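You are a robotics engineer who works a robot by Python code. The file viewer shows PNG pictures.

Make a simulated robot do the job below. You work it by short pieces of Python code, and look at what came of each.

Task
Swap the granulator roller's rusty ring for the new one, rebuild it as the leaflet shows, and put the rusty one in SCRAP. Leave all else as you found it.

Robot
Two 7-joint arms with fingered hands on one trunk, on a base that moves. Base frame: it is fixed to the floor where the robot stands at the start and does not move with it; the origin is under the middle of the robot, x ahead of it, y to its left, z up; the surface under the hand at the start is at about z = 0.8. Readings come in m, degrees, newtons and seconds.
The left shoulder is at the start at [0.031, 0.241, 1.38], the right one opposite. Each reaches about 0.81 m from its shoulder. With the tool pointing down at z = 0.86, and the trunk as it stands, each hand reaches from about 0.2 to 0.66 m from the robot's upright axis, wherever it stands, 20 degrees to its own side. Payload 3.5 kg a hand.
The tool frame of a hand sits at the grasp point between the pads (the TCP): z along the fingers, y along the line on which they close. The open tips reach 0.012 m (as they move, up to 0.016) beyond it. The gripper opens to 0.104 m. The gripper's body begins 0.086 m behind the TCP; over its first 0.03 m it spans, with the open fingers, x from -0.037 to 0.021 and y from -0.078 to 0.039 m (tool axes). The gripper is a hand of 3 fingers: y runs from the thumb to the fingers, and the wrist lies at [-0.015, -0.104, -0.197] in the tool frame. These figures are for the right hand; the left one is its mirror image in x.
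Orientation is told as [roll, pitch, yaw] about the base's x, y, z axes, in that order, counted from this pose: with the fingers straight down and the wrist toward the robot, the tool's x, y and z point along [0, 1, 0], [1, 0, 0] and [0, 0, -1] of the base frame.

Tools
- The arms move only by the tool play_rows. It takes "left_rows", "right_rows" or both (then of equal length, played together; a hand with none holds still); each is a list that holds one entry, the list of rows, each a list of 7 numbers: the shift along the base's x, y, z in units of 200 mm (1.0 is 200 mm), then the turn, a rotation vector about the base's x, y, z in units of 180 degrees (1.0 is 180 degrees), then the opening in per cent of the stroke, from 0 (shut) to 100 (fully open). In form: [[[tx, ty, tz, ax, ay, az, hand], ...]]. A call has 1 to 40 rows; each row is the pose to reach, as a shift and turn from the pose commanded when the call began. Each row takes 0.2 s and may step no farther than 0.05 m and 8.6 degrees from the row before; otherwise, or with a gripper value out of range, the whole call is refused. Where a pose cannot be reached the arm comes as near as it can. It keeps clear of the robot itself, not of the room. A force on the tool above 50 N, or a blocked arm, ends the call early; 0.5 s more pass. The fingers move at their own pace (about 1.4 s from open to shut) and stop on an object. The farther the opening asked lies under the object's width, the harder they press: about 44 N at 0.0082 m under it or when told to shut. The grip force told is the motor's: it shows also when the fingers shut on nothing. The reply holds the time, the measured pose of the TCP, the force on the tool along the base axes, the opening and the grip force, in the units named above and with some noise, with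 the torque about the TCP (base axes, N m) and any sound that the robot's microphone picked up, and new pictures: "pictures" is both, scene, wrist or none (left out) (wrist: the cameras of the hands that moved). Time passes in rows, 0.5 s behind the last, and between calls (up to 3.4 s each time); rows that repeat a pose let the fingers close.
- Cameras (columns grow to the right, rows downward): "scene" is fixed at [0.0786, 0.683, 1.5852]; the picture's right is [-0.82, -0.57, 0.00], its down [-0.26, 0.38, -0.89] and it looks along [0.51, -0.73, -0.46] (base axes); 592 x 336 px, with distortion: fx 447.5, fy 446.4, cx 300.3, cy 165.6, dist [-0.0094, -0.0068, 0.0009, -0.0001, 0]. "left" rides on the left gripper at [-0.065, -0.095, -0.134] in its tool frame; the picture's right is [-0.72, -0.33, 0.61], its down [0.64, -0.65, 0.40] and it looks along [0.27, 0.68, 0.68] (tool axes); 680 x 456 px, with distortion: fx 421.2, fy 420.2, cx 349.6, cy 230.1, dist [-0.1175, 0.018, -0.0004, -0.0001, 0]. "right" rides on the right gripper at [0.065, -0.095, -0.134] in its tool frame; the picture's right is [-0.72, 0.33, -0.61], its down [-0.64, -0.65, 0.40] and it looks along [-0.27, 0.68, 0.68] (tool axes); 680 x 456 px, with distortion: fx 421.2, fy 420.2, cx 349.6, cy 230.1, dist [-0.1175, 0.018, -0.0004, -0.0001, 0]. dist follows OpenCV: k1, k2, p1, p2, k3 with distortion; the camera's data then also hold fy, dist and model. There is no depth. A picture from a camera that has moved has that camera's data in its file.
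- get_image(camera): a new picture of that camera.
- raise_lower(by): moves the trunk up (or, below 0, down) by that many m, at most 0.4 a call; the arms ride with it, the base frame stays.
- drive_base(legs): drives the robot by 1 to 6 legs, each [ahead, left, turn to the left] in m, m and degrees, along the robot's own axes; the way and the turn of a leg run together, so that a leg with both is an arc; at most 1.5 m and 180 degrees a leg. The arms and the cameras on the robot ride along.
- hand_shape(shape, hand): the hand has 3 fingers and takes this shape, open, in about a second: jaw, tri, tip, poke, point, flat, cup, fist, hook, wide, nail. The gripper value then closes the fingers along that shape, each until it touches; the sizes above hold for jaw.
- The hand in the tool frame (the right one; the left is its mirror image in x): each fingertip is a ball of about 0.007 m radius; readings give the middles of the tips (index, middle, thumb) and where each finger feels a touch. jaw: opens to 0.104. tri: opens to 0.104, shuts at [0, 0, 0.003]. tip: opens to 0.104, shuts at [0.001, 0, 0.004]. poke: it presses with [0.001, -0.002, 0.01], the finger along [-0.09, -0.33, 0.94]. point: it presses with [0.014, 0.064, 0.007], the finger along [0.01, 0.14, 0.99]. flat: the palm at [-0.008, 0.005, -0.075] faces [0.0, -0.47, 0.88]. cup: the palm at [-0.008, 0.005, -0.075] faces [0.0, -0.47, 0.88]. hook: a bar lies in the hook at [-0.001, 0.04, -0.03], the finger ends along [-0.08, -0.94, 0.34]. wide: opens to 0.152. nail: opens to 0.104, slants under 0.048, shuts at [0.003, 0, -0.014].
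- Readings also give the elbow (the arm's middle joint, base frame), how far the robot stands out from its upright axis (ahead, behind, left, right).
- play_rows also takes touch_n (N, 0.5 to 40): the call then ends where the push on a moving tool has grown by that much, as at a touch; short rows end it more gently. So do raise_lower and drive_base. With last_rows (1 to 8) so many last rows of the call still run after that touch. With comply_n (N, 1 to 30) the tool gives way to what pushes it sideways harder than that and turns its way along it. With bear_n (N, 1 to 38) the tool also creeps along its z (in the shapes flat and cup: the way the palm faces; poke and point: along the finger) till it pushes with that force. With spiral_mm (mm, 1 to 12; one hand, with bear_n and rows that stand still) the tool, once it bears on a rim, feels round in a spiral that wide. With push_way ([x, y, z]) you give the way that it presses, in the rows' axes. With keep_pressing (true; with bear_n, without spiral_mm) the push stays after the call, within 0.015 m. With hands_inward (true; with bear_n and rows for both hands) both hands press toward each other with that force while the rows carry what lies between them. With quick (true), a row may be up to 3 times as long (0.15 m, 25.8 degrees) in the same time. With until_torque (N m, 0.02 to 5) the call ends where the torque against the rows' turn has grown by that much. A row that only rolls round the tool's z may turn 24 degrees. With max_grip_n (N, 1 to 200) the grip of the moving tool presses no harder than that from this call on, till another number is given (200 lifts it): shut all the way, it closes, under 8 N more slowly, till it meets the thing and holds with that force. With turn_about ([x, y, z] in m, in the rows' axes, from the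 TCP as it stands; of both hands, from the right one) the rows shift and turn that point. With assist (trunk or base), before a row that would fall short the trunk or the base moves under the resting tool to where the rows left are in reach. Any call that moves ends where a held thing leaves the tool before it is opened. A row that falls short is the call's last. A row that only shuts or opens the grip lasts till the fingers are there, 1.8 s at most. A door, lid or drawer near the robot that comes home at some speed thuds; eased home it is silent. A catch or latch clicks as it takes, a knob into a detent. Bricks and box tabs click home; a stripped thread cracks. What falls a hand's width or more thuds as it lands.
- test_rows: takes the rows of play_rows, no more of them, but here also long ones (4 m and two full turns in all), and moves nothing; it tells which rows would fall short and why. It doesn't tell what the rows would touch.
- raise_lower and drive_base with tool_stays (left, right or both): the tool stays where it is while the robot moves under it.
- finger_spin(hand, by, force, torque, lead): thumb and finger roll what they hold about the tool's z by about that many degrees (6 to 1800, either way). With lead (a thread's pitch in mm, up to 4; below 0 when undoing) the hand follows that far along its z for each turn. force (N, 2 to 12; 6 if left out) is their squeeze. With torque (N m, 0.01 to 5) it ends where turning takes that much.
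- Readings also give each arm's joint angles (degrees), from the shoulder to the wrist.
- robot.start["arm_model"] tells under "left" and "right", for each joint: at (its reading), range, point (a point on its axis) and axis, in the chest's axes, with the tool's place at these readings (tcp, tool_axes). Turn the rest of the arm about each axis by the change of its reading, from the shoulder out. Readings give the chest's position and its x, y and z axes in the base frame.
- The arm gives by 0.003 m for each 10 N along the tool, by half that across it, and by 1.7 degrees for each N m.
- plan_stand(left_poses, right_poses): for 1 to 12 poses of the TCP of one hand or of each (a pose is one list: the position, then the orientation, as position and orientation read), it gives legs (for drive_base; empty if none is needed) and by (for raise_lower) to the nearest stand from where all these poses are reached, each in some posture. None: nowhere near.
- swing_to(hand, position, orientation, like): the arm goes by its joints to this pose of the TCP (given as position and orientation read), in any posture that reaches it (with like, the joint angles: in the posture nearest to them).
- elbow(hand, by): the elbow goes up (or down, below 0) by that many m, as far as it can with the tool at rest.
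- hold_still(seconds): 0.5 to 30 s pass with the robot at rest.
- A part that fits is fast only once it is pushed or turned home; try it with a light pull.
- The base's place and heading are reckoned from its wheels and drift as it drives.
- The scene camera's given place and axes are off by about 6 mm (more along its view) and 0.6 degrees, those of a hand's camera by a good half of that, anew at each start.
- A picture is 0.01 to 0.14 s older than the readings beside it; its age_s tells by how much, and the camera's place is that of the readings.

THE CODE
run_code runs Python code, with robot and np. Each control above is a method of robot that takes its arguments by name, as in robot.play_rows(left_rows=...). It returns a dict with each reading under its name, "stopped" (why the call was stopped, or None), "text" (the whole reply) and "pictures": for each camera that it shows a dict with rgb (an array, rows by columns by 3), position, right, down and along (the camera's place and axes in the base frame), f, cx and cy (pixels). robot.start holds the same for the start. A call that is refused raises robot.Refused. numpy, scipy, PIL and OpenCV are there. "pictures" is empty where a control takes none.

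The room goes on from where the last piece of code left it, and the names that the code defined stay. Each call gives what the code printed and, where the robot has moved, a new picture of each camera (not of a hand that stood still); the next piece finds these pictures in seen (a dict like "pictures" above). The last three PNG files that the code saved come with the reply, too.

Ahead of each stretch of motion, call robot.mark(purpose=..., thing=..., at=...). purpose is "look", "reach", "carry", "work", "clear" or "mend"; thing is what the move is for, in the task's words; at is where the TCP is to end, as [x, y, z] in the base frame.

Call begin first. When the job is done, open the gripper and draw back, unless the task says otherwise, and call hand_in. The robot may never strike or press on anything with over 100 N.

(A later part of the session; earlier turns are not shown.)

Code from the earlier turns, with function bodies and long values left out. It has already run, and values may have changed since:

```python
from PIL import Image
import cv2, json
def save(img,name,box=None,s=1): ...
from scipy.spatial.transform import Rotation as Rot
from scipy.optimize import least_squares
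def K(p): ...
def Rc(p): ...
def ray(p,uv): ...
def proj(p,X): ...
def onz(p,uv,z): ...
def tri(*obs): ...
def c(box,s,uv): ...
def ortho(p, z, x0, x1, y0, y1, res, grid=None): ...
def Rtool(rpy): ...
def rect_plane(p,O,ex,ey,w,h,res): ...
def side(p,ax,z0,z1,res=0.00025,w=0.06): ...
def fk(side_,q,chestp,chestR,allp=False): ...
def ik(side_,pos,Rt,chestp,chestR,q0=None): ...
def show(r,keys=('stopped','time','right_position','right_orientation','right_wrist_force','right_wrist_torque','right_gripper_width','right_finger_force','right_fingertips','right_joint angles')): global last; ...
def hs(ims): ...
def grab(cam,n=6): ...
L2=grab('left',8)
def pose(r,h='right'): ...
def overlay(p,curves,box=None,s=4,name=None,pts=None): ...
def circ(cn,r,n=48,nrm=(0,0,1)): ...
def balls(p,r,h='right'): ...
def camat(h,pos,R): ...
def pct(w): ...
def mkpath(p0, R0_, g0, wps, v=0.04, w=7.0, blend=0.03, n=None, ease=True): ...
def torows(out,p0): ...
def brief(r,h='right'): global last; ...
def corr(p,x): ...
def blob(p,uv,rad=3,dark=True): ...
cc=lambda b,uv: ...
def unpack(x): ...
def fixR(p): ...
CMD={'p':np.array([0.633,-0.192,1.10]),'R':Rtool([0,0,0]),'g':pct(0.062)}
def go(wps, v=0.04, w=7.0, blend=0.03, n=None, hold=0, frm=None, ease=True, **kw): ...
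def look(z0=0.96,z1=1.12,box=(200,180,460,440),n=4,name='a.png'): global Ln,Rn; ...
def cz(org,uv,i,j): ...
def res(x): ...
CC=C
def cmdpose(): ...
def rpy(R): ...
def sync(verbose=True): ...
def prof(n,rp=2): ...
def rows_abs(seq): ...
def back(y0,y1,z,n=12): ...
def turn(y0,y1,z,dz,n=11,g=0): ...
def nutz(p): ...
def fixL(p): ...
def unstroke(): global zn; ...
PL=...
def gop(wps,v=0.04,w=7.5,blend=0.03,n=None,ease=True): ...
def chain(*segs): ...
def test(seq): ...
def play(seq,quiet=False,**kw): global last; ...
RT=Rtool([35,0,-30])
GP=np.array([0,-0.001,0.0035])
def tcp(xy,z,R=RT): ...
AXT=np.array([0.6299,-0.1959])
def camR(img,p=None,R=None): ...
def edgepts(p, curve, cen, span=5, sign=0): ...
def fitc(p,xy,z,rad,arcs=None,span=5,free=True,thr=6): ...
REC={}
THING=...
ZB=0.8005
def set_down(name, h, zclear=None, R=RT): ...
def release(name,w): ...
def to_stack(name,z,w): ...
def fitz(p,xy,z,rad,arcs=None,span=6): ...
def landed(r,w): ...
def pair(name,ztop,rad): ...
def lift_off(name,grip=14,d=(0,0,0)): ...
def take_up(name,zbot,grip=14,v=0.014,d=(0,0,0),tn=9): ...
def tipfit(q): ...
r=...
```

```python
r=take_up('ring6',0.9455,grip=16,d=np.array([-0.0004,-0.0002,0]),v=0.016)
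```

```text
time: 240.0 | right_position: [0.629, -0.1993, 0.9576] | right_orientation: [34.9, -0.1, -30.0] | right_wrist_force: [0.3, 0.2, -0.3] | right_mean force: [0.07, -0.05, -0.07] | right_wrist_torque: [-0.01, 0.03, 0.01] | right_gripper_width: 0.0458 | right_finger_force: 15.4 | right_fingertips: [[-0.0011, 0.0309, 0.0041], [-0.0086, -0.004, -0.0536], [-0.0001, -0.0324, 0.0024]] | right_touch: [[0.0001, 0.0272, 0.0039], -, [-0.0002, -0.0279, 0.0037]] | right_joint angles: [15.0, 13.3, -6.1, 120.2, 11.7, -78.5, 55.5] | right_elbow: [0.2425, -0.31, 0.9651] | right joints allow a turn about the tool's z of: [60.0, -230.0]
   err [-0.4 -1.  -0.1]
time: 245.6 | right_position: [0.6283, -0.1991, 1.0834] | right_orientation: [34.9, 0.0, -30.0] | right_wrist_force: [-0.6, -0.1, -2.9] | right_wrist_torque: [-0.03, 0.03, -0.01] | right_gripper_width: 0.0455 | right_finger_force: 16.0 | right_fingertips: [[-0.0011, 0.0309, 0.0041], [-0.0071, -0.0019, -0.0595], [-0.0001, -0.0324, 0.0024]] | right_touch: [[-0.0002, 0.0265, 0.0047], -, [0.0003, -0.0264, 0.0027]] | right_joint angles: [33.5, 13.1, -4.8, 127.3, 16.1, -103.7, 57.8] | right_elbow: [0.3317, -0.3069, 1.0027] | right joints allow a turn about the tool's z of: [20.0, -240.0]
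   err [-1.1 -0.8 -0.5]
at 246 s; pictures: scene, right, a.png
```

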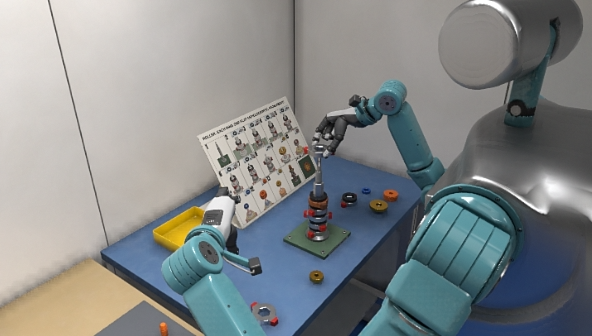

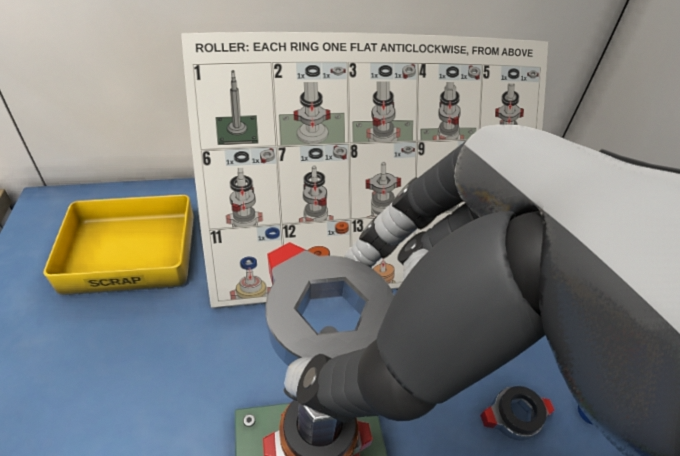

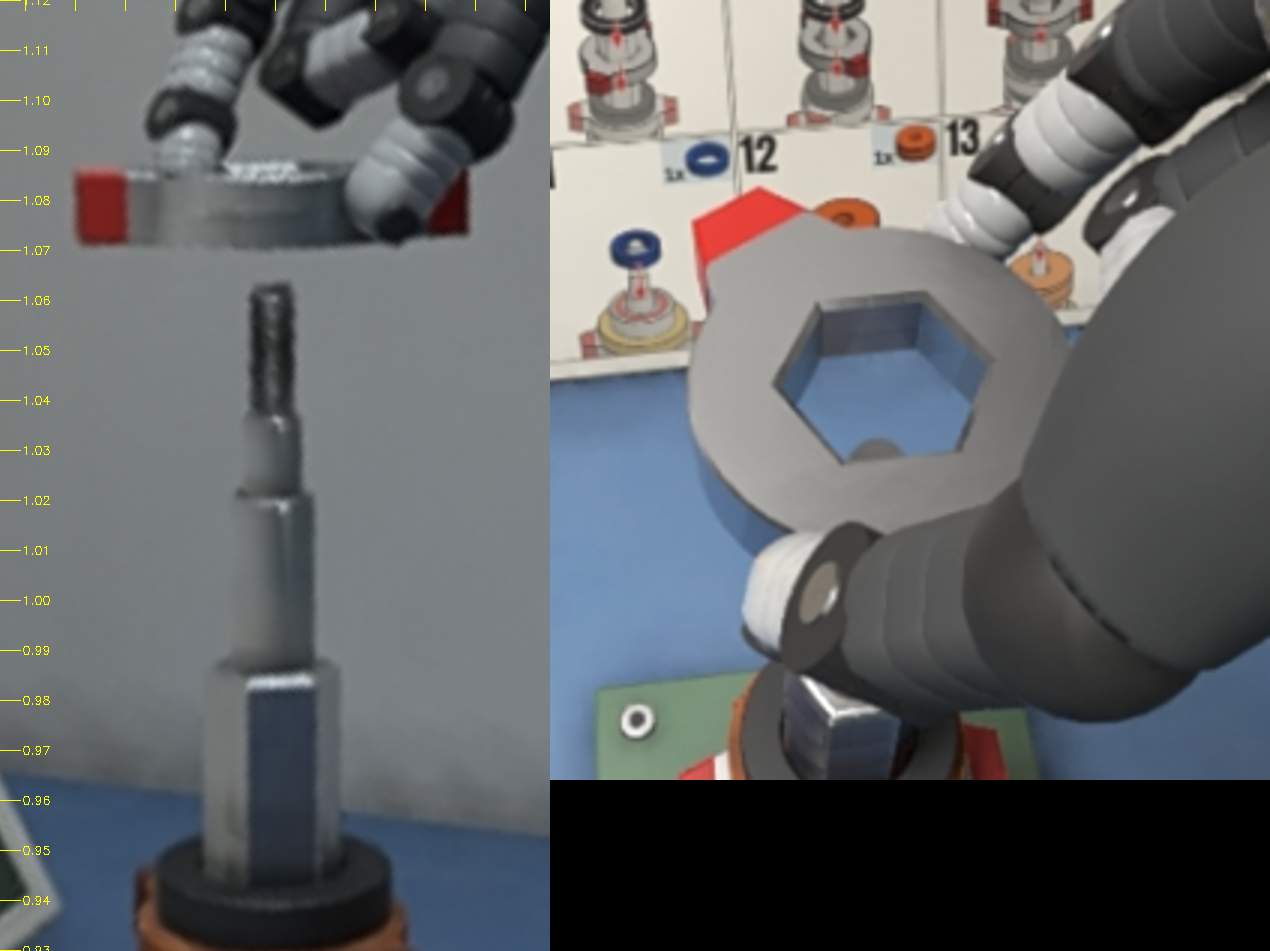

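```python
def to_stack(name,z,w,R=RT):
    g=tcp(AXT,z,R);p=CMD['p'].copy();zt=R[:,2]
    a=g-zt*0.075
    seq=gop([(p+[0,0,0.05],None,None),(a,R,pct(w)),(g,None,None)],blend=[0.035,0.035],v=0.036)
    seq=seq[:-2]+[(seq[-3][0]+(g-seq[-3][0])*u,R,pct(w)) for u in (0.45,0.75,0.93,1)]
    test(seq)
    robot.mark(purpose='reach',thing=THING[name],at=g.tolist())
    return play(seq)
RB=Rtool([35,0,14])
r=set_down('ring6',0.0098)
if landed(r,0.04):
    release('ring6',0.068);pair('ring6',ZB+0.015,0.0262)
    r=to_stack('spB',0.9425,0.064,RB)
    look(0.90,1.08,box=(200,110,460,420));q=camR(Rn)
    print(tipfit(q),fitz(q,AXT,0.9455,0.0235,[(80,230)]))
    x,y=PL['ring6'];Image.fromarray(hs([ortho(REC['ring6']['free'],ZB+0.015,x-0.05,x+0.05,y-0.05,y+0.05,0.00015,0.01),ortho(q,0.9455,AXT[0]-0.05,AXT[0]+0.05,AXT[1]-0.05,AXT[1]+0.05,0.00015,0.01)])).save('c.png')
```

```text
11 every row is in reach
   err [ 0.1 -2.5 -0.4]
time: 250.0 | right_position: [0.5592, -0.3383, 0.8131] | right_orientation: [34.9, 0.0, -30.0] | right_wrist_force: [-0.3, 0.1, -2.5] | right_wrist_torque: [0.04, -0.05, 0.0] | right_gripper_width: 0.0452 | right_finger_force: 16.2 | right_fingertips: [[-0.0011, 0.0309, 0.0041], [-0.0071, -0.0019, -0.0595], [-0.0016, -0.0308, 0.0029]] | right_touch: [[0.0001, 0.0269, 0.0034], -, [0.0, -0.0261, 0.003]] | right_joint angles: [-5.9, 14.4, 17.3, 104.2, 36.1, -51.3, 23.6] | right_elbow: [0.1335, -0.3255, 0.9619] | right joints allow a turn about the tool's z of: [210.0, -180.0] | stopped in row 6 (right hand): the force on the tool changed by as much as was asked; the commanded pose now lies on the row's line, as far along as the tool got
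STOPPED at [ 0.5599 -0.3372  0.8131] off line 0.0013
pinch line over bench 0.00973296784498856
   err [ 0.3 -0.1  1. ]
13 every row is in reach
time: 254.3 | right_position: [0.6308, -0.197, 0.9447] | right_orientation: [35.0, 0.0, 14.2] | right_wrist_force: [-0.6, 0.4, 0.1] | right_wrist_torque: [-0.02, 0.0, 0.02] | right_gripper_width: 0.0649 | right_finger_force: 0.1 | right_fingertips: [[0.0001, 0.0388, 0.0039], [-0.0083, -0.0041, -0.0478], [0.0009, -0.0393, 0.0035]] | right_joint angles: [27.4, 24.6, -4.7, 95.2, 60.1, -77.2, 8.7] | right_elbow: [0.2945, -0.3646, 1.0046] | right joints allow a turn about the tool's z of: [160.0, -80.0]
   err [-0.6  0.6 -0.7]
(array([ 0.6306, -0.1958]), np.float64(0.004706259818127882), 55, 120) (np.float64(0.9461), np.float64(0.0229), 41, 50)
at 254 s; pictures: scene, right, b.png, a.png, c.png
```

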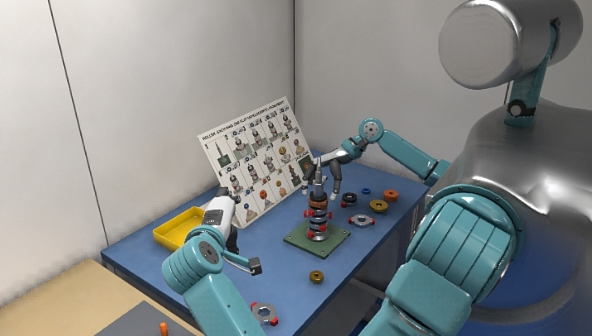

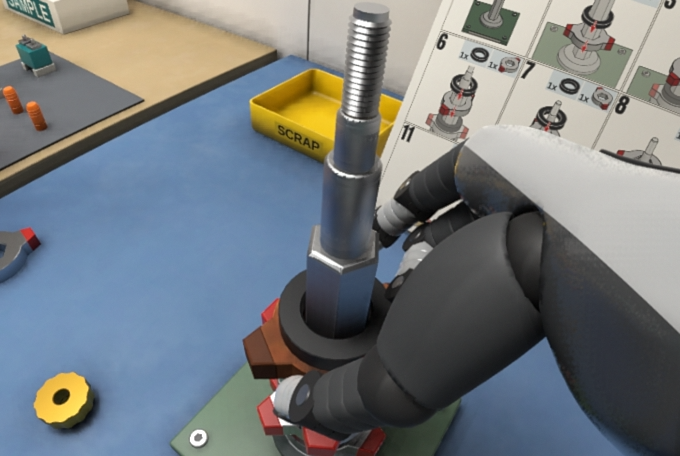

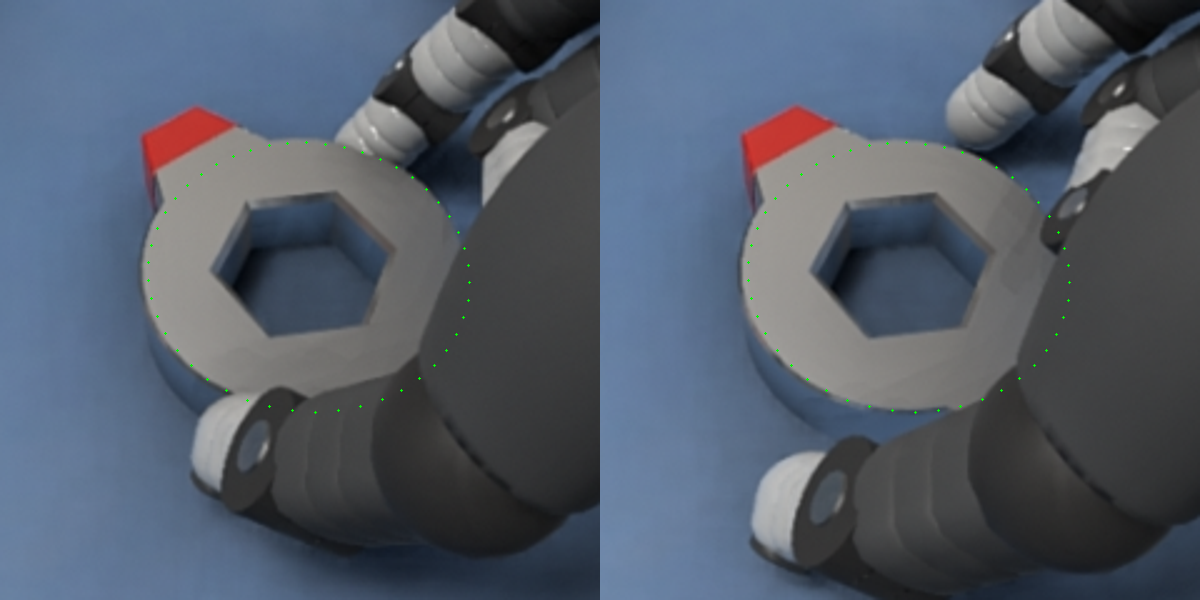

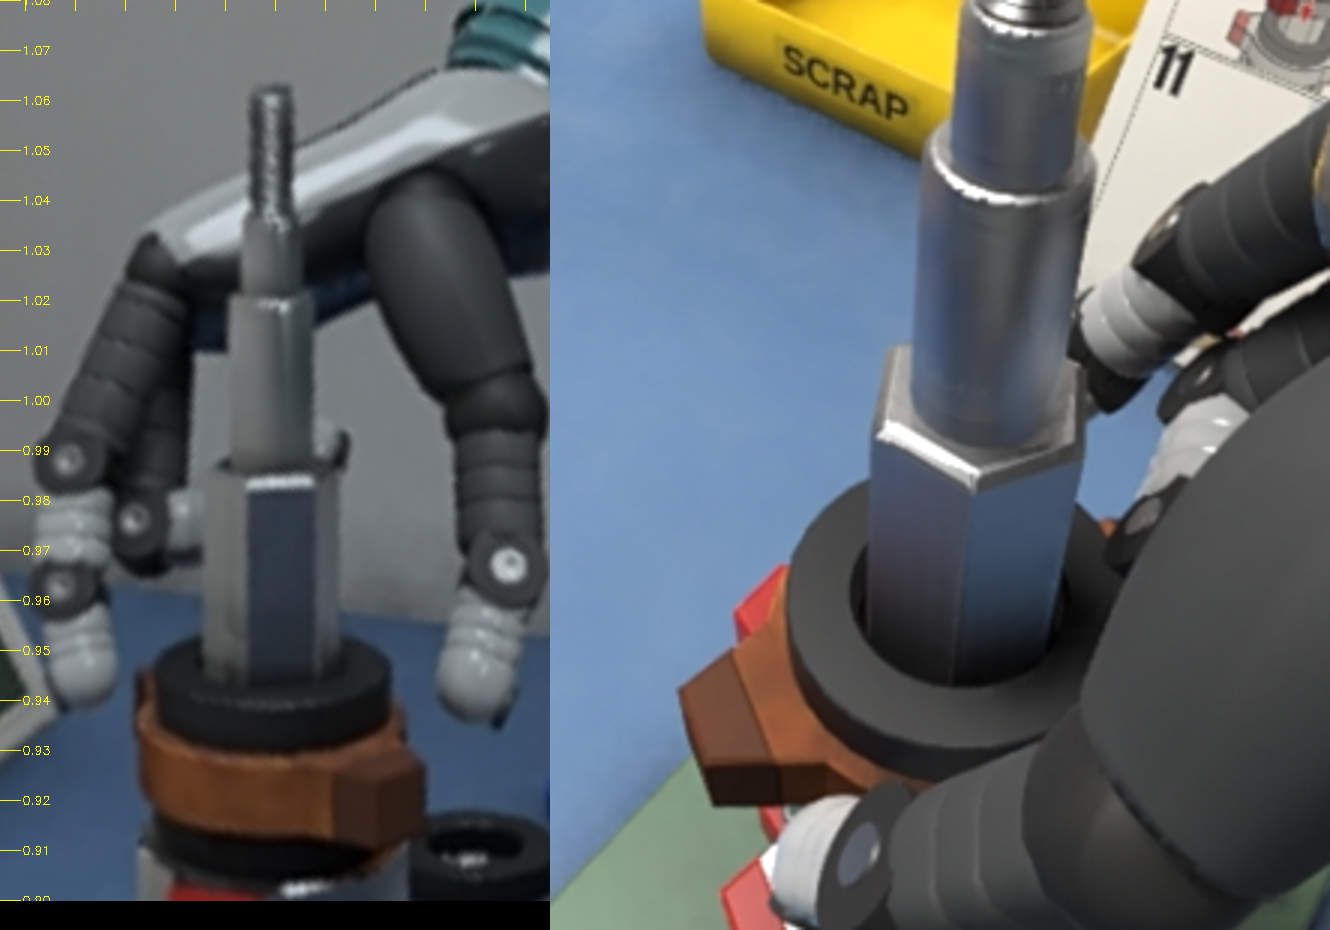

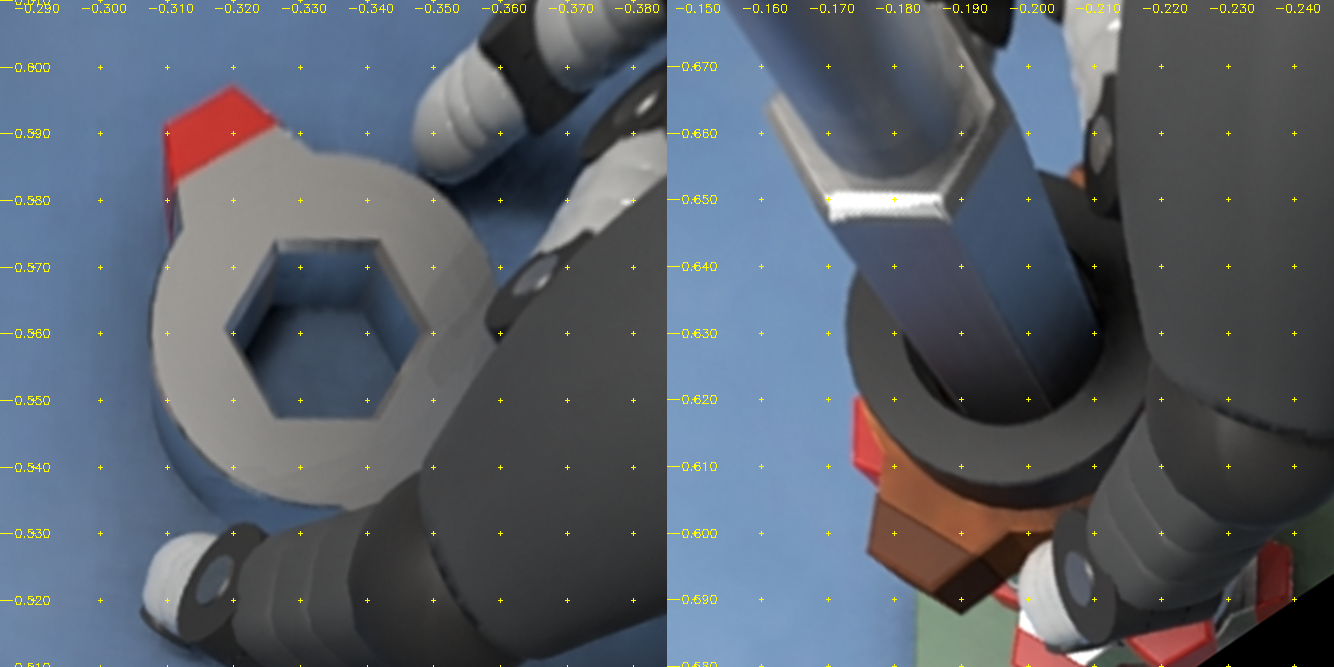

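```python
r=take_up('spB',0.9355,grip=12,d=np.array([0.0004,0,0.0002]),v=0.018)
```

```text
time: 256.7 | right_position: [0.6315, -0.1976, 0.946] | right_orientation: [35.0, 0.0, 14.1] | right_wrist_force: [1.1, 0.2, -0.3] | right_mean force: [0.99, -0.14, 0.03] | right_wrist_torque: [-0.04, -0.02, -0.04] | right_gripper_width: 0.0422 | right_finger_force: 11.6 | right_fingertips: [[-0.0002, 0.0269, 0.0038], [-0.0082, -0.003, -0.0569], [0.0001, -0.0288, 0.0034]] | right_touch: [[-0.0001, 0.0234, 0.0035], -, [0.0004, -0.0236, 0.0033]] | right_joint angles: [27.5, 24.6, -4.7, 95.0, 60.1, -77.2, 8.6] | right_elbow: [0.2964, -0.366, 1.0041] | right joints allow a turn about the tool's z of: [150.0, -90.0]
   err [-0.3  0.   0.4]
time: 262.6 | right_position: [0.632, -0.197, 1.0815] | right_orientation: [35.0, 0.0, 14.1] | right_wrist_force: [0.7, 0.0, -0.4] | right_wrist_torque: [0.0, 0.01, 0.02] | right_gripper_width: 0.0404 | right_finger_force: 11.7 | right_fingertips: [[-0.0002, 0.0269, 0.0038], [-0.0079, -0.0013, -0.0591], [0.0003, -0.0298, 0.0039]] | right_touch: [[-0.0004, 0.0236, 0.0038], -, [0.0004, -0.0254, 0.0027]] | right_joint angles: [42.3, 27.4, -4.0, 102.7, 63.6, -92.8, 23.8] | right_elbow: [0.351, -0.375, 1.0517] | right joints allow a turn about the tool's z of: [150.0, -100.0]
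   err [ 0.2  0.6 -0.3]
at 263 s; pictures: scene, right, a.png
```

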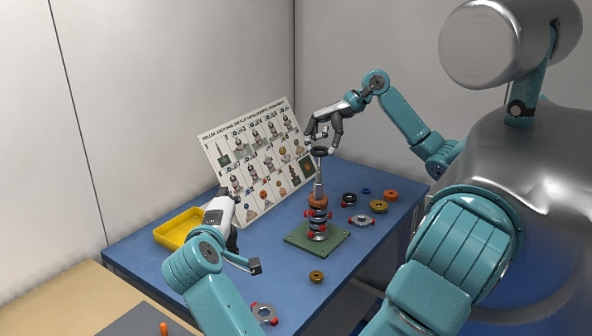

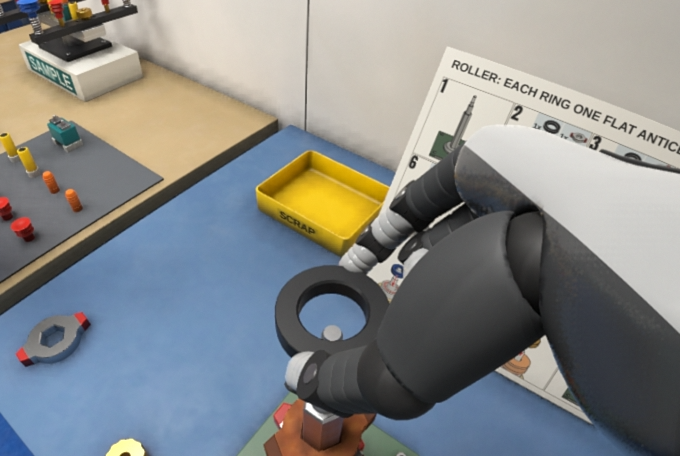

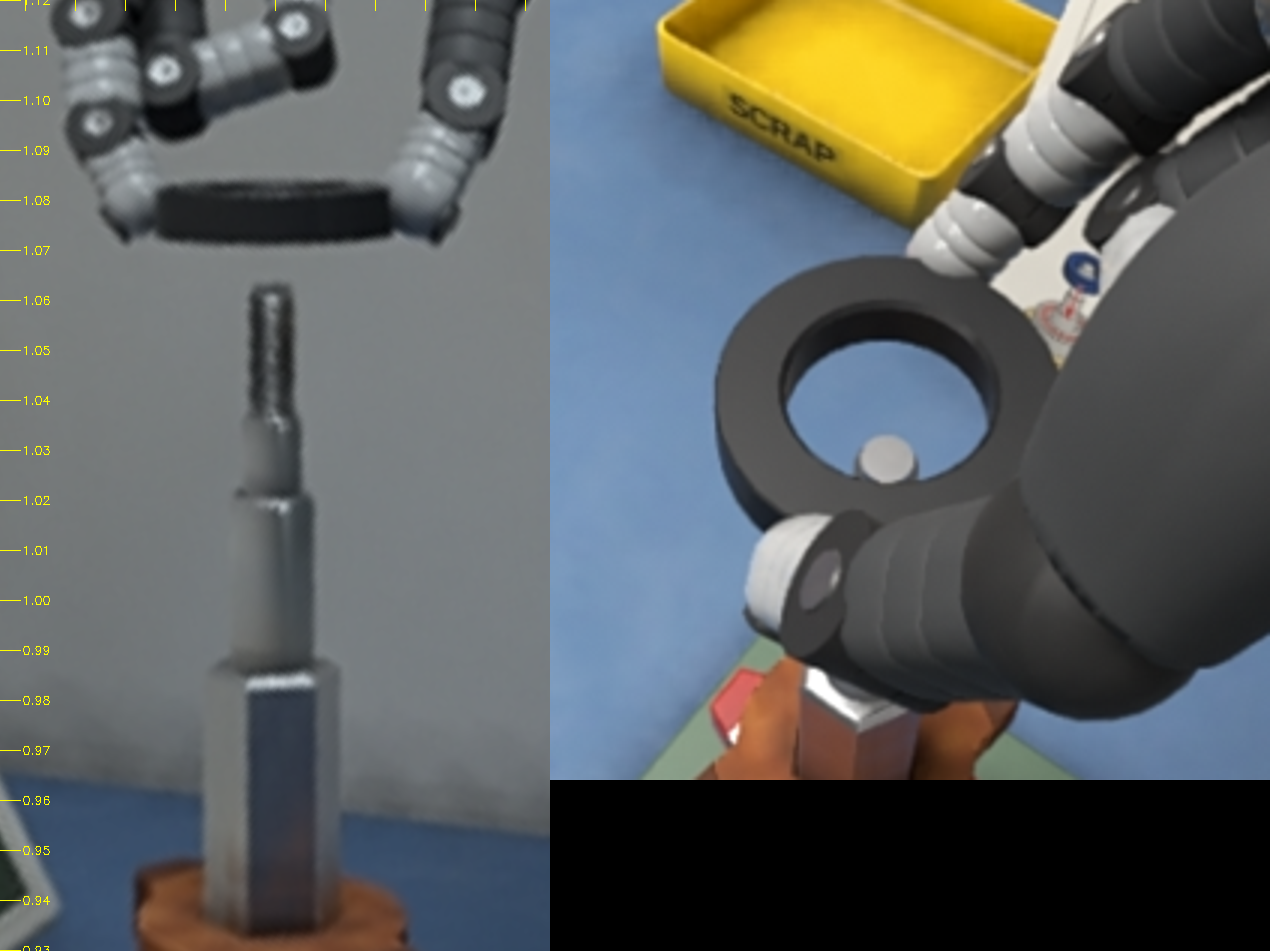

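```python
PL['spB']=(0.5607,-0.3343)
r=set_down('spB',0.015+0.0075)
if landed(r,0.035):
    release('spB',0.062);pair('spB',ZB+0.025,0.0235)
    print(fitc(REC['spB']['free'],PL['spB'],ZB+0.025,0.0235,[(50,190)],span=5))
    RR5=Rtool([35,0,-31])
    r=to_stack('rusty',0.9295,0.096,RR5)
    look(0.89,1.08,box=(180,110,460,456));q=camR(Rn)
    im=ortho(q,0.9355,AXT[0]-0.055,AXT[0]+0.055,AXT[1]-0.055,AXT[1]+0.055,0.00015,0.01);Image.fromarray(im).save('c.png')
```

```text
11 every row is in reach
   err [1.6 0.9 0.8]
time: 266.9 | right_position: [0.561, -0.3363, 0.8228] | right_orientation: [35.3, -0.2, -30.0] | right_wrist_force: [-0.3, -0.1, 1.0] | right_wrist_torque: [0.0, 0.0, 0.01] | right_gripper_width: 0.04 | right_finger_force: 11.5 | right_fingertips: [[-0.0002, 0.0269, 0.0038], [-0.0079, -0.0013, -0.0591], [-0.0005, -0.0304, 0.0029]] | right_touch: [[0.0, 0.0232, 0.0035], -, [0.0, -0.0247, 0.0028]] | right_joint angles: [-5.9, 14.4, 17.8, 106.0, 36.2, -52.9, 24.4] | right_elbow: [0.1382, -0.3275, 0.9593] | right joints allow a turn about the tool's z of: [210.0, -180.0] | stopped in row 6 (right hand): the force on the tool changed by as much as was asked; the commanded pose now lies on the row's line, as far along as the tool got
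STOPPED at [ 0.5606 -0.3365  0.8228] off line 0.0005
pinch line over bench 0.01943296784498849
   err [ 0.4  0.3 -0.2]
(array([ 0.5588, -0.3338]), np.float64(0.02359047208444496), 38, 47)
12 every row is in reach
time: 270.9 | right_position: [0.6304, -0.1989, 0.9343] | right_orientation: [35.1, -0.1, -30.8] | right_wrist_force: [0.0, 0.2, -0.4] | right_wrist_torque: [0.0, -0.01, 0.02] | right_gripper_width: 0.0927 | right_finger_force: 0.1 | right_fingertips: [[0.0004, 0.0551, 0.0041], [-0.0095, -0.0039, -0.0474], [-0.0001, -0.0549, 0.0019]] | right_joint angles: [12.4, 11.3, -5.3, 117.6, 9.9, -73.7, 53.9] | right_elbow: [0.2315, -0.2954, 0.9583] | right joints allow a turn about the tool's z of: [60.0, -60.0]
   err [ 0.7 -0.8  1.9]
at 271 s; pictures: scene, right, b.png, a.png, c.png
```

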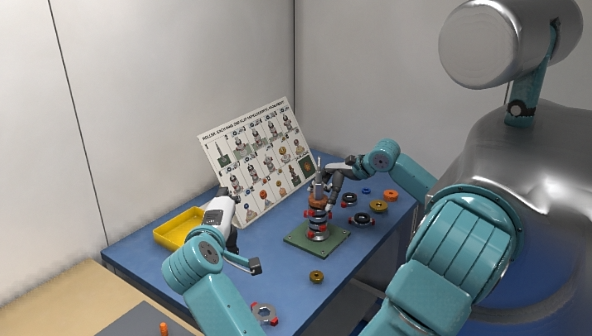

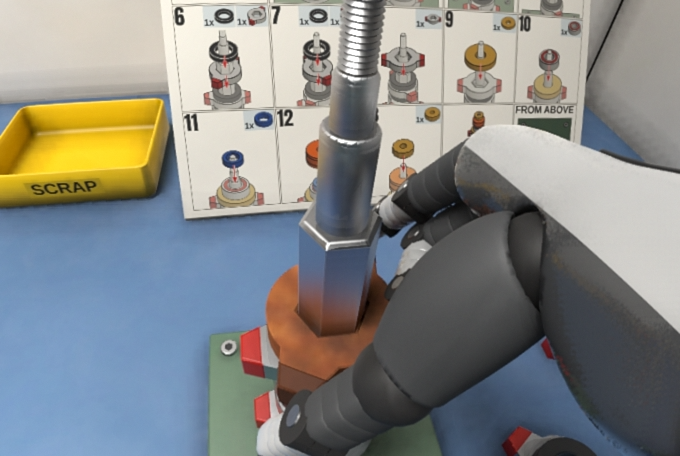

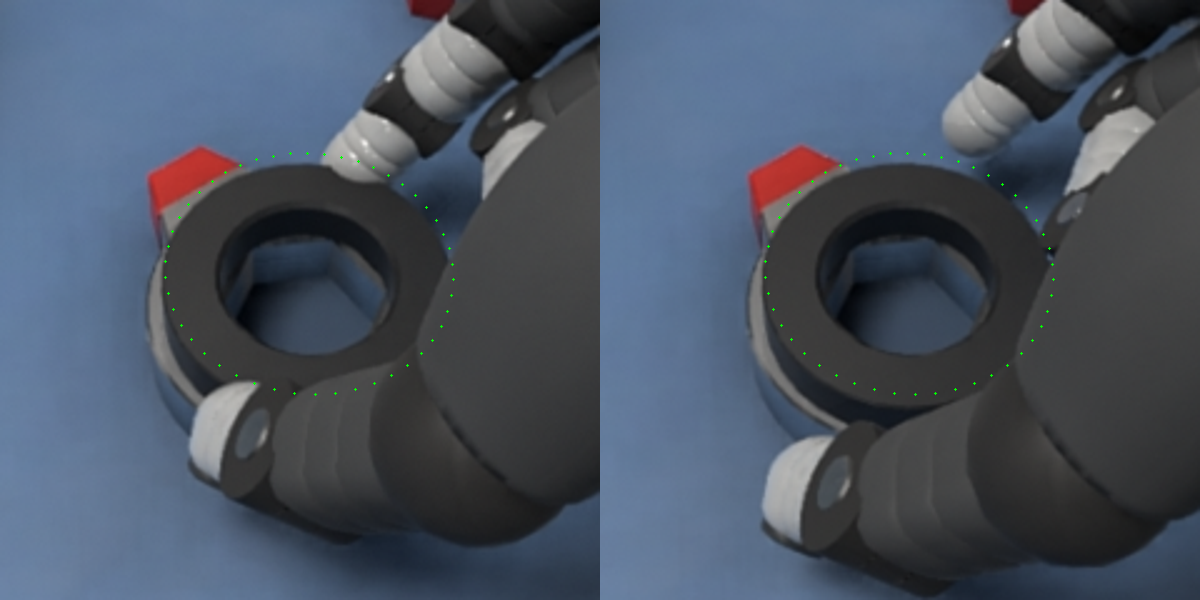

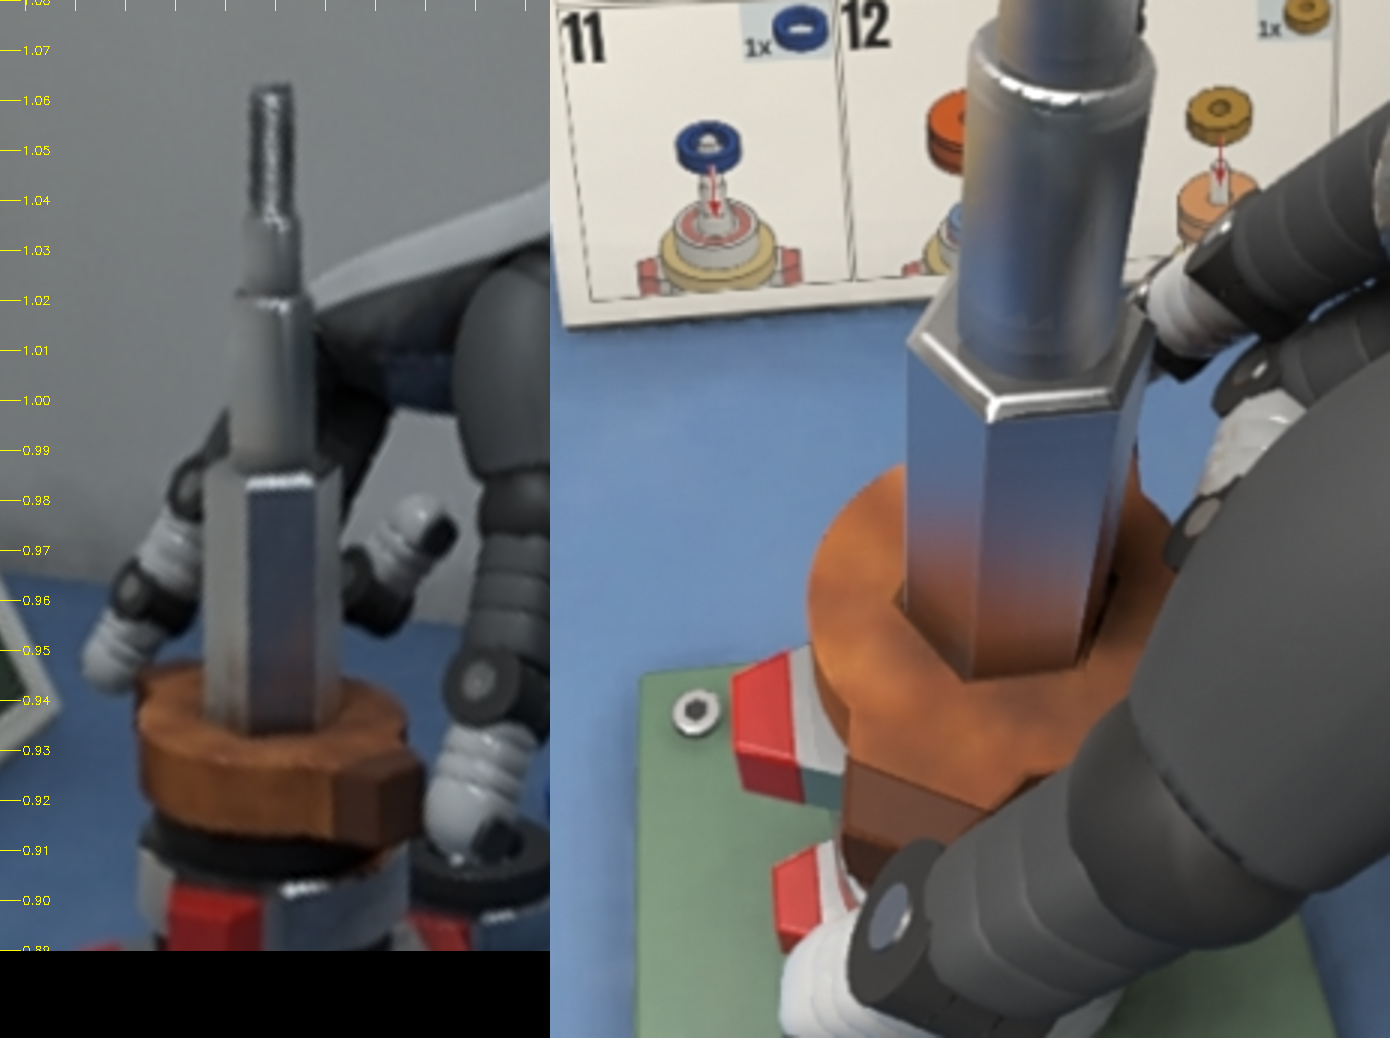

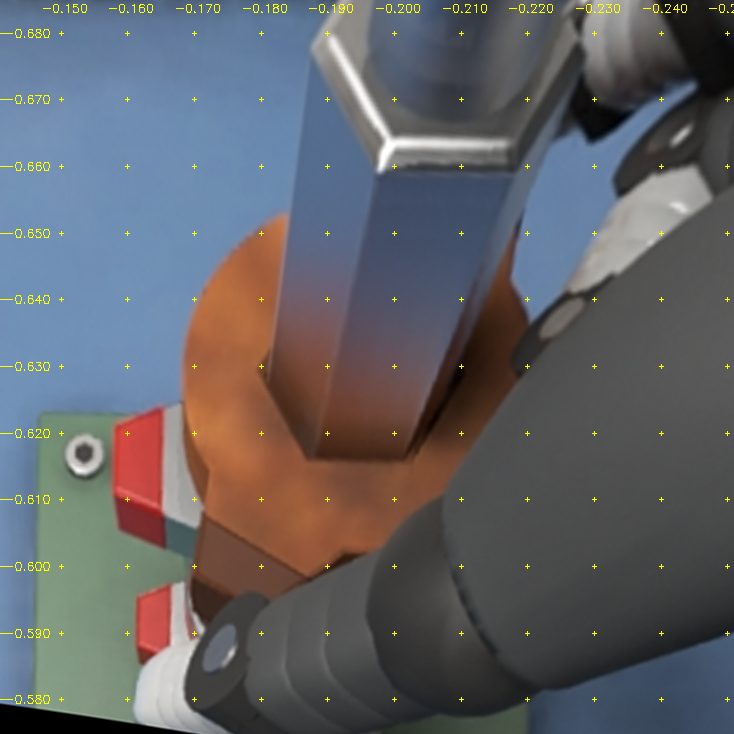

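```python
r=take_up('rusty',0.9205,grip=18,d=np.array([0,0.0006,-0.0003]),v=0.016,tn=10)
```

```text
time: 273.1 | right_position: [0.6298, -0.197, 0.9348] | right_orientation: [35.1, -0.2, -30.8] | right_wrist_force: [-1.3, 1.9, 0.5] | right_mean force: [-1.06, 1.41, -0.21] | right_wrist_torque: [0.02, 0.01, -0.01] | right_gripper_width: 0.0738 | right_finger_force: 18.0 | right_fingertips: [[-0.0002, 0.0443, 0.0037], [-0.0086, -0.0043, -0.0568], [-0.0011, -0.0426, 0.0034]] | right_touch: [[-0.0004, 0.0402, 0.004], -, [0.0, -0.0379, 0.0026]] | right_joint angles: [12.2, 11.2, -5.4, 117.8, 9.7, -73.7, 54.0] | right_elbow: [0.2315, -0.2954, 0.9583] | right joints allow a turn about the tool's z of: [60.0, -60.0]
   err [0.1 0.5 2.7]
time: 279.6 | right_position: [0.6295, -0.1969, 1.0854] | right_orientation: [35.1, -0.1, -30.7] | right_wrist_force: [-0.5, 0.6, -2.4] | right_wrist_torque: [-0.03, -0.01, -0.01] | right_gripper_width: 0.0735 | right_finger_force: 17.6 | right_fingertips: [[-0.0007, 0.0441, 0.0036], [-0.0088, -0.0031, -0.0582], [-0.0021, -0.0432, 0.0031]] | right_touch: [[-0.0014, 0.0402, 0.0041], -, [-0.0003, -0.0382, 0.003]] | right_joint angles: [33.9, 14.7, -6.5, 127.5, 16.5, -103.4, 60.6] | right_elbow: [0.3275, -0.3125, 1.008] | right joints allow a turn about the tool's z of: [20.0, -240.0]
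   err [-0.2  0.6  2.1]
at 280 s; pictures: scene, right, a.png
```

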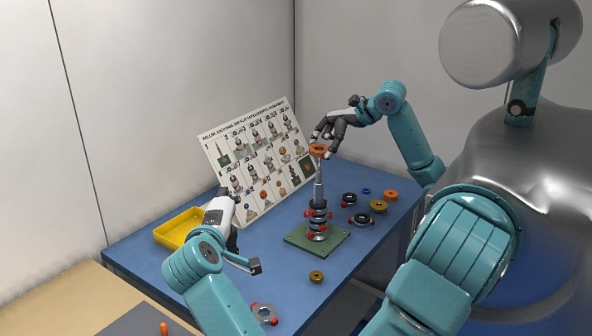

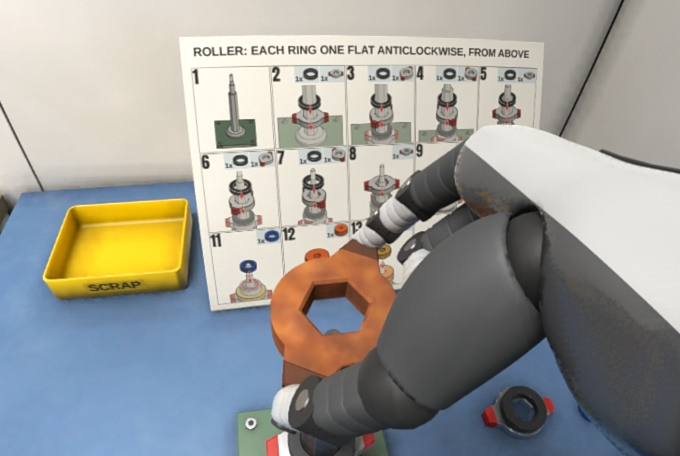

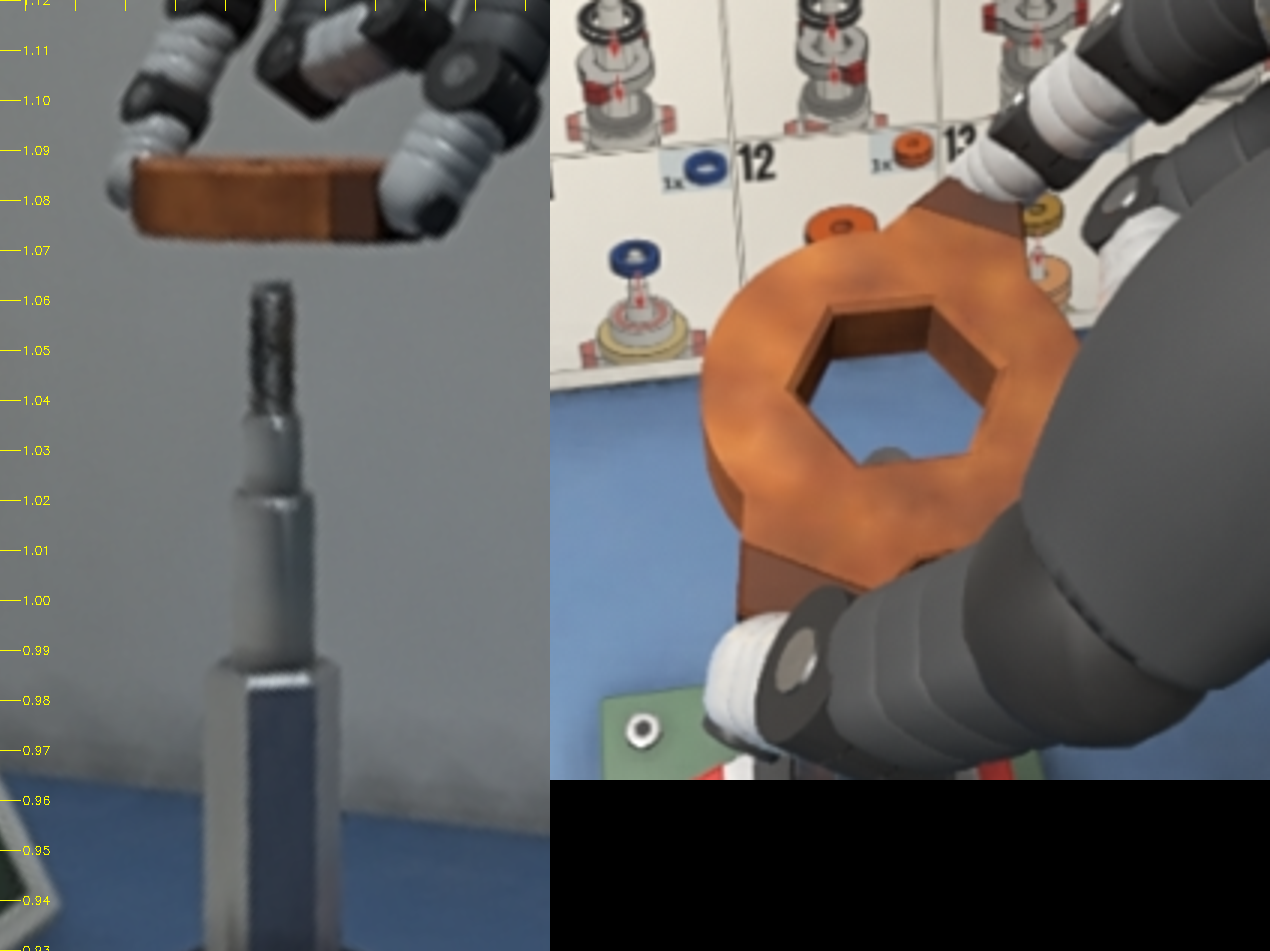

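```python
def pivot(n=14,apply=True):
    # my own commanded TCP, from test_rows' fingertips under trial turns (nothing moves)
    rg=np.random.default_rng(1);A=[];b=[]
    for k in range(n):
        rv=rg.normal(size=3);rv*=np.radians(22)/np.linalg.norm(rv);d=rg.uniform(-0.0005,0.0005,3)
        t=robot.test_rows(right_rows=[[[*map(float,d/0.2),*map(float,rv/np.pi),float(CMD['g'])]]])
        if not t['text'].startswith('every row'): continue
        T=np.array([v for k_,v in t.items() if k_.startswith('right fingertips')][0]);Rm=Rot.from_rotvec(rv).as_matrix()
        for j in range(3):
            M=np.zeros((3,12));M[:,:3]=np.eye(3);M[:,3+3*j:6+3*j]=Rm;A.append(M);b.append(T[j]-d)
    A=np.vstack(A);b=np.concatenate(b);x=np.linalg.lstsq(A,b,rcond=None)[0]
    print('pivot - tracked (mm)',np.round((x[:3]-CMD['p'])*1000,2),'n',len(b)//9,'rms',round(np.std(A@x-b)*1000,2))
    if apply: CMD['p'][2]=x[2]
    return x[:3]
pivot(20)
PL['rusty']=(0.68,-0.005)
g=tcp(PL['rusty'],ZB+0.0115,RR5);p=CMD['p'].copy()
seq=gop([(np.array([0.67,-0.04,p[2]+0.005]),None,0),(g+[0,0,0.09],None,0),(g+[0,0,0.006],None,0)],blend=[0.06,0.04]);test(seq)
robot.mark(purpose='carry',thing=THING['rusty'],at=g.tolist())
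r=play(seq)
r=play([(g+[0,0,0.006-0.002*k],RR5,0) for k in range(1,7)],touch_n=3)
pivot();REC['rusty']['downimg']=grab('right',3);REC['rusty']['down']=CMD['p'].copy();print((CMD['p']+RR5@GP)[2]-ZB)
```

```text
pivot - tracked (mm) [-0.54  0.05  1.57] n 20 rms 0.3
13 every row is in reach
time: 282.7 | right_position: [0.6806, -0.0076, 0.8206] | right_orientation: [35.1, -0.2, -30.7] | right_wrist_force: [-0.1, 0.6, -2.1] | right_wrist_torque: [0.02, 0.03, 0.01] | right_gripper_width: 0.0734 | right_finger_force: 17.6 | right_fingertips: [[-0.0007, 0.0441, 0.0036], [-0.0088, -0.0031, -0.0582], [-0.0021, -0.0432, 0.0031]] | right_touch: [[-0.0008, 0.0395, 0.004], -, [-0.0014, -0.0384, 0.0031]] | right_joint angles: [35.5, 8.3, -54.1, 77.1, -9.3, -55.6, 103.5] | right_elbow: [0.3303, -0.2595, 0.999] | right joints allow a turn about the tool's z of: [100.0, -120.0]
   err [ 0.8 -0.4 -0.3]
time: 284.5 | right_position: [0.6797, -0.0083, 0.8125] | right_orientation: [35.0, -0.1, -30.7] | right_wrist_force: [-0.3, -0.4, -1.2] | right_wrist_torque: [-0.02, -0.02, -0.01] | right_gripper_width: 0.0734 | right_finger_force: 18.1 | right_fingertips: [[-0.0003, 0.0433, 0.0044], [-0.0088, -0.0031, -0.0582], [-0.0021, -0.0432, 0.0031]] | right_touch: [[-0.0001, 0.0395, 0.0038], -, [-0.0003, -0.0381, 0.0027]] | right_joint angles: [35.0, 8.0, -54.0, 76.2, -10.0, -54.7, 103.8] | right_elbow: [0.3333, -0.2577, 0.9956] | right joints allow a turn about the tool's z of: [90.0, -120.0] | stopped in row 6 (right hand): the force on the tool changed by as much as was asked; the commanded pose now lies on the row's line, as far along as the tool got
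STOPPED at [ 0.6798 -0.0072  0.8125] off line 0.0011
pivot - tracked (mm) [-0.55 -0.17  0.78] n 14 rms 0.27
0.009912386456921385
at 284 s; pictures: scene, right
```

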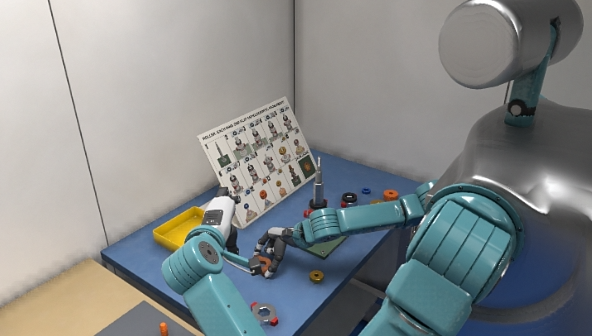

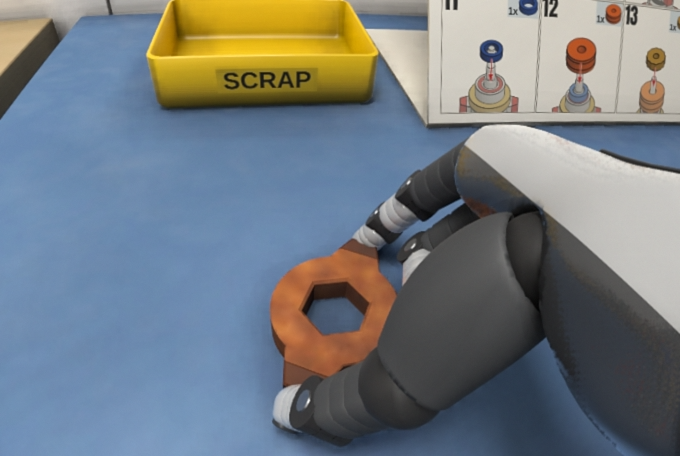

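```python
def ringmodel(rh=0.0152):
    # outline of the top face in the ring's frame (teeth along x): points and outward normals
    P_=[];N=[];lab=[]
    for k in range(6):
        a=np.radians(60*k);b=np.radians(60*k+60);A=rh*np.array([np.cos(a),np.sin(a)]);B=rh*np.array([np.cos(b),np.sin(b)])
        for t in np.linspace(0.15,0.85,9): P_.append(A+(B-A)*t);N.append([np.cos((a+b)/2),np.sin((a+b)/2)]);lab.append(0)
    for a in np.radians(np.r_[np.arange(32,149,5),np.arange(212,329,5)]): P_.append([0.0262*np.cos(a),0.0262*np.sin(a)]);N.append([np.cos(a),np.sin(a)]);lab.append(1)
    for sg in (1,-1):
        for t in np.linspace(-0.007,0.007,8): P_.append([sg*0.0305,t]);N.append([sg,0]);lab.append(2)
    return np.array(P_),np.array(N),np.array(lab)
def fitring(p,xy,z,yaw,span=5,use=(0,1,2),draw=None):
    P_,N,lab=ringmodel();x=np.r_[xy,np.radians(yaw),0,0,0];im=cv2.GaussianBlur(p['rgb'].astype(np.float32),(0,0),0.6)
    for sp in (span,3,2):
        Rm=np.array([[np.cos(x[2]),-np.sin(x[2])],[np.sin(x[2]),np.cos(x[2])]])
        W=(P_+N*x[3+lab][:,None])@Rm.T+x[:2];Nw=N@Rm.T
        uv=proj(p,np.c_[W,np.full(len(W),z)]);u2=proj(p,np.c_[W+1e-4*np.c_[-Nw[:,1],Nw[:,0]],np.full(len(W),z)]);t=u2-uv;nr=np.c_[t[:,1],-t[:,0]];nr/=np.linalg.norm(nr,axis=1)[:,None]
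        s_=np.arange(-sp,sp+.01,0.25);Q=uv[:,None]+nr[:,None]*s_[None,:,None]
        v=cv2.remap(im,Q[...,0].astype(np.float32),Q[...,1].astype(np.float32),cv2.INTER_CUBIC)
        g=np.linalg.norm(v[:,4:]-v[:,:-4],axis=2);k=g.argmax(1);ok=(k>0)&(k<g.shape[1]-1)&(g.max(1)>6)&np.isin(lab,use)
        E=np.array([onz(p,e,z)[:2] for e in Q[np.arange(len(uv)),k+2][ok]])
        def f(x):
            Rm=np.array([[np.cos(x[2]),-np.sin(x[2])],[np.sin(x[2]),np.cos(x[2])]])
            return np.r_[((((E-x[:2])@Rm-P_[ok])*N[ok]).sum(1)-x[3+lab[ok]])/0.0002,x[3:]/0.0004]
        so=least_squares(f,x,loss='cauchy',x_scale=[1e-3,1e-3,0.02,1e-3,1e-3,1e-3]);x=so.x
    if draw:
        cn=proj(p,[*x[:2],z])[0];rad=np.abs(uv-cn).max()*1.45
        overlay(p,[np.c_[W,np.full(len(W),z)]],(max(0,cn[0]-rad),max(0,cn[1]-rad),min(680,cn[0]+rad),min(456,cn[1]+rad)),400/rad,draw)
    return x[:2],round(np.degrees(x[2]),2),np.round(x[3:]*1000,2),int((np.abs(so.fun[:-3])<1.5).sum()),len(lab)
print('L2',fitring(corr(L2,CC['left']),(0.571,0.113),ZB+0.015,-7,span=8))
q=REC['spB']['air'];c0=onz(q,(53,336),ZB+0.015);print(c0,fitring(q,c0[:2],ZB+0.015,-7,span=3))
print('ring7',fitring(REC['ring7']['free'],PL['ring7'],ZB+0.015,89),'ring6',fitring(REC['ring6']['free'],PL['ring6'],ZB+0.015,30))
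release('rusty',0.094)
RN=Rtool([35,0,-7]);NEW=np.array([0.5705,0.1135]);g=tcp(NEW,ZB+0.0105,RN);p=CMD['p'].copy()
seq=gop([(p+[0,0,0.055],None,None),(g+[0,0,0.06],RN,pct(0.096)),(g+[0,0,0.025],None,None)],blend=[0.03,0.025],v=0.03);test(seq)
robot.mark(purpose='reach',thing='new ring',at=g.tolist())
r=play(seq)
q=camR(grab('right'));print(fitring(q,NEW,ZB+0.015,-7,span=6,draw='a.png'))
```

```text
L2 (array([0.5689, 0.1176]), np.float64(-7.65), array([ 0.16,  0.11, -0.13]), 117, 118)
[0.5696 0.1137 0.8155] (array([0.5691, 0.1161]), np.float64(-7.86), array([ 0.05,  0.14, -0.01]), 62, 118)
ring7 (array([ 0.649 , -0.4153]), np.float64(87.41), array([ 0.2 , -0.11, -0.26]), 83, 118) ring6 (array([ 0.5607, -0.3341]), np.float64(29.56), array([0.32, 0.13, 0.03]), 96, 118)
   err [-1.6  1.9  0. ]
10 every row is in reach
time: 288.3 | right_position: [0.5717, 0.111, 0.8365] | right_orientation: [34.7, -0.2, -7.0] | right_wrist_force: [0.4, 0.2, 0.2] | right_wrist_torque: [0.0, 0.0, -0.01] | right_gripper_width: 0.0959 | right_finger_force: 0.1 | right_fingertips: [[0.0, 0.0535, 0.0046], [-0.0095, -0.0039, -0.0464], [0.0, -0.0559, 0.0037]] | right_joint angles: [32.9, 5.8, -64.0, 88.7, -3.3, -56.0, 90.8] | right_elbow: [0.3166, -0.2475, 0.9865] | right joints allow a turn about the tool's z of: [40.0, -140.0]
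   err [ 0.5 -0.4 -2.4]
(array([0.5709, 0.1147]), np.float64(-11.27), array([0.47, 1.33, 0.27]), 25, 118)
at 288 s; pictures: scene, right, a.png
```

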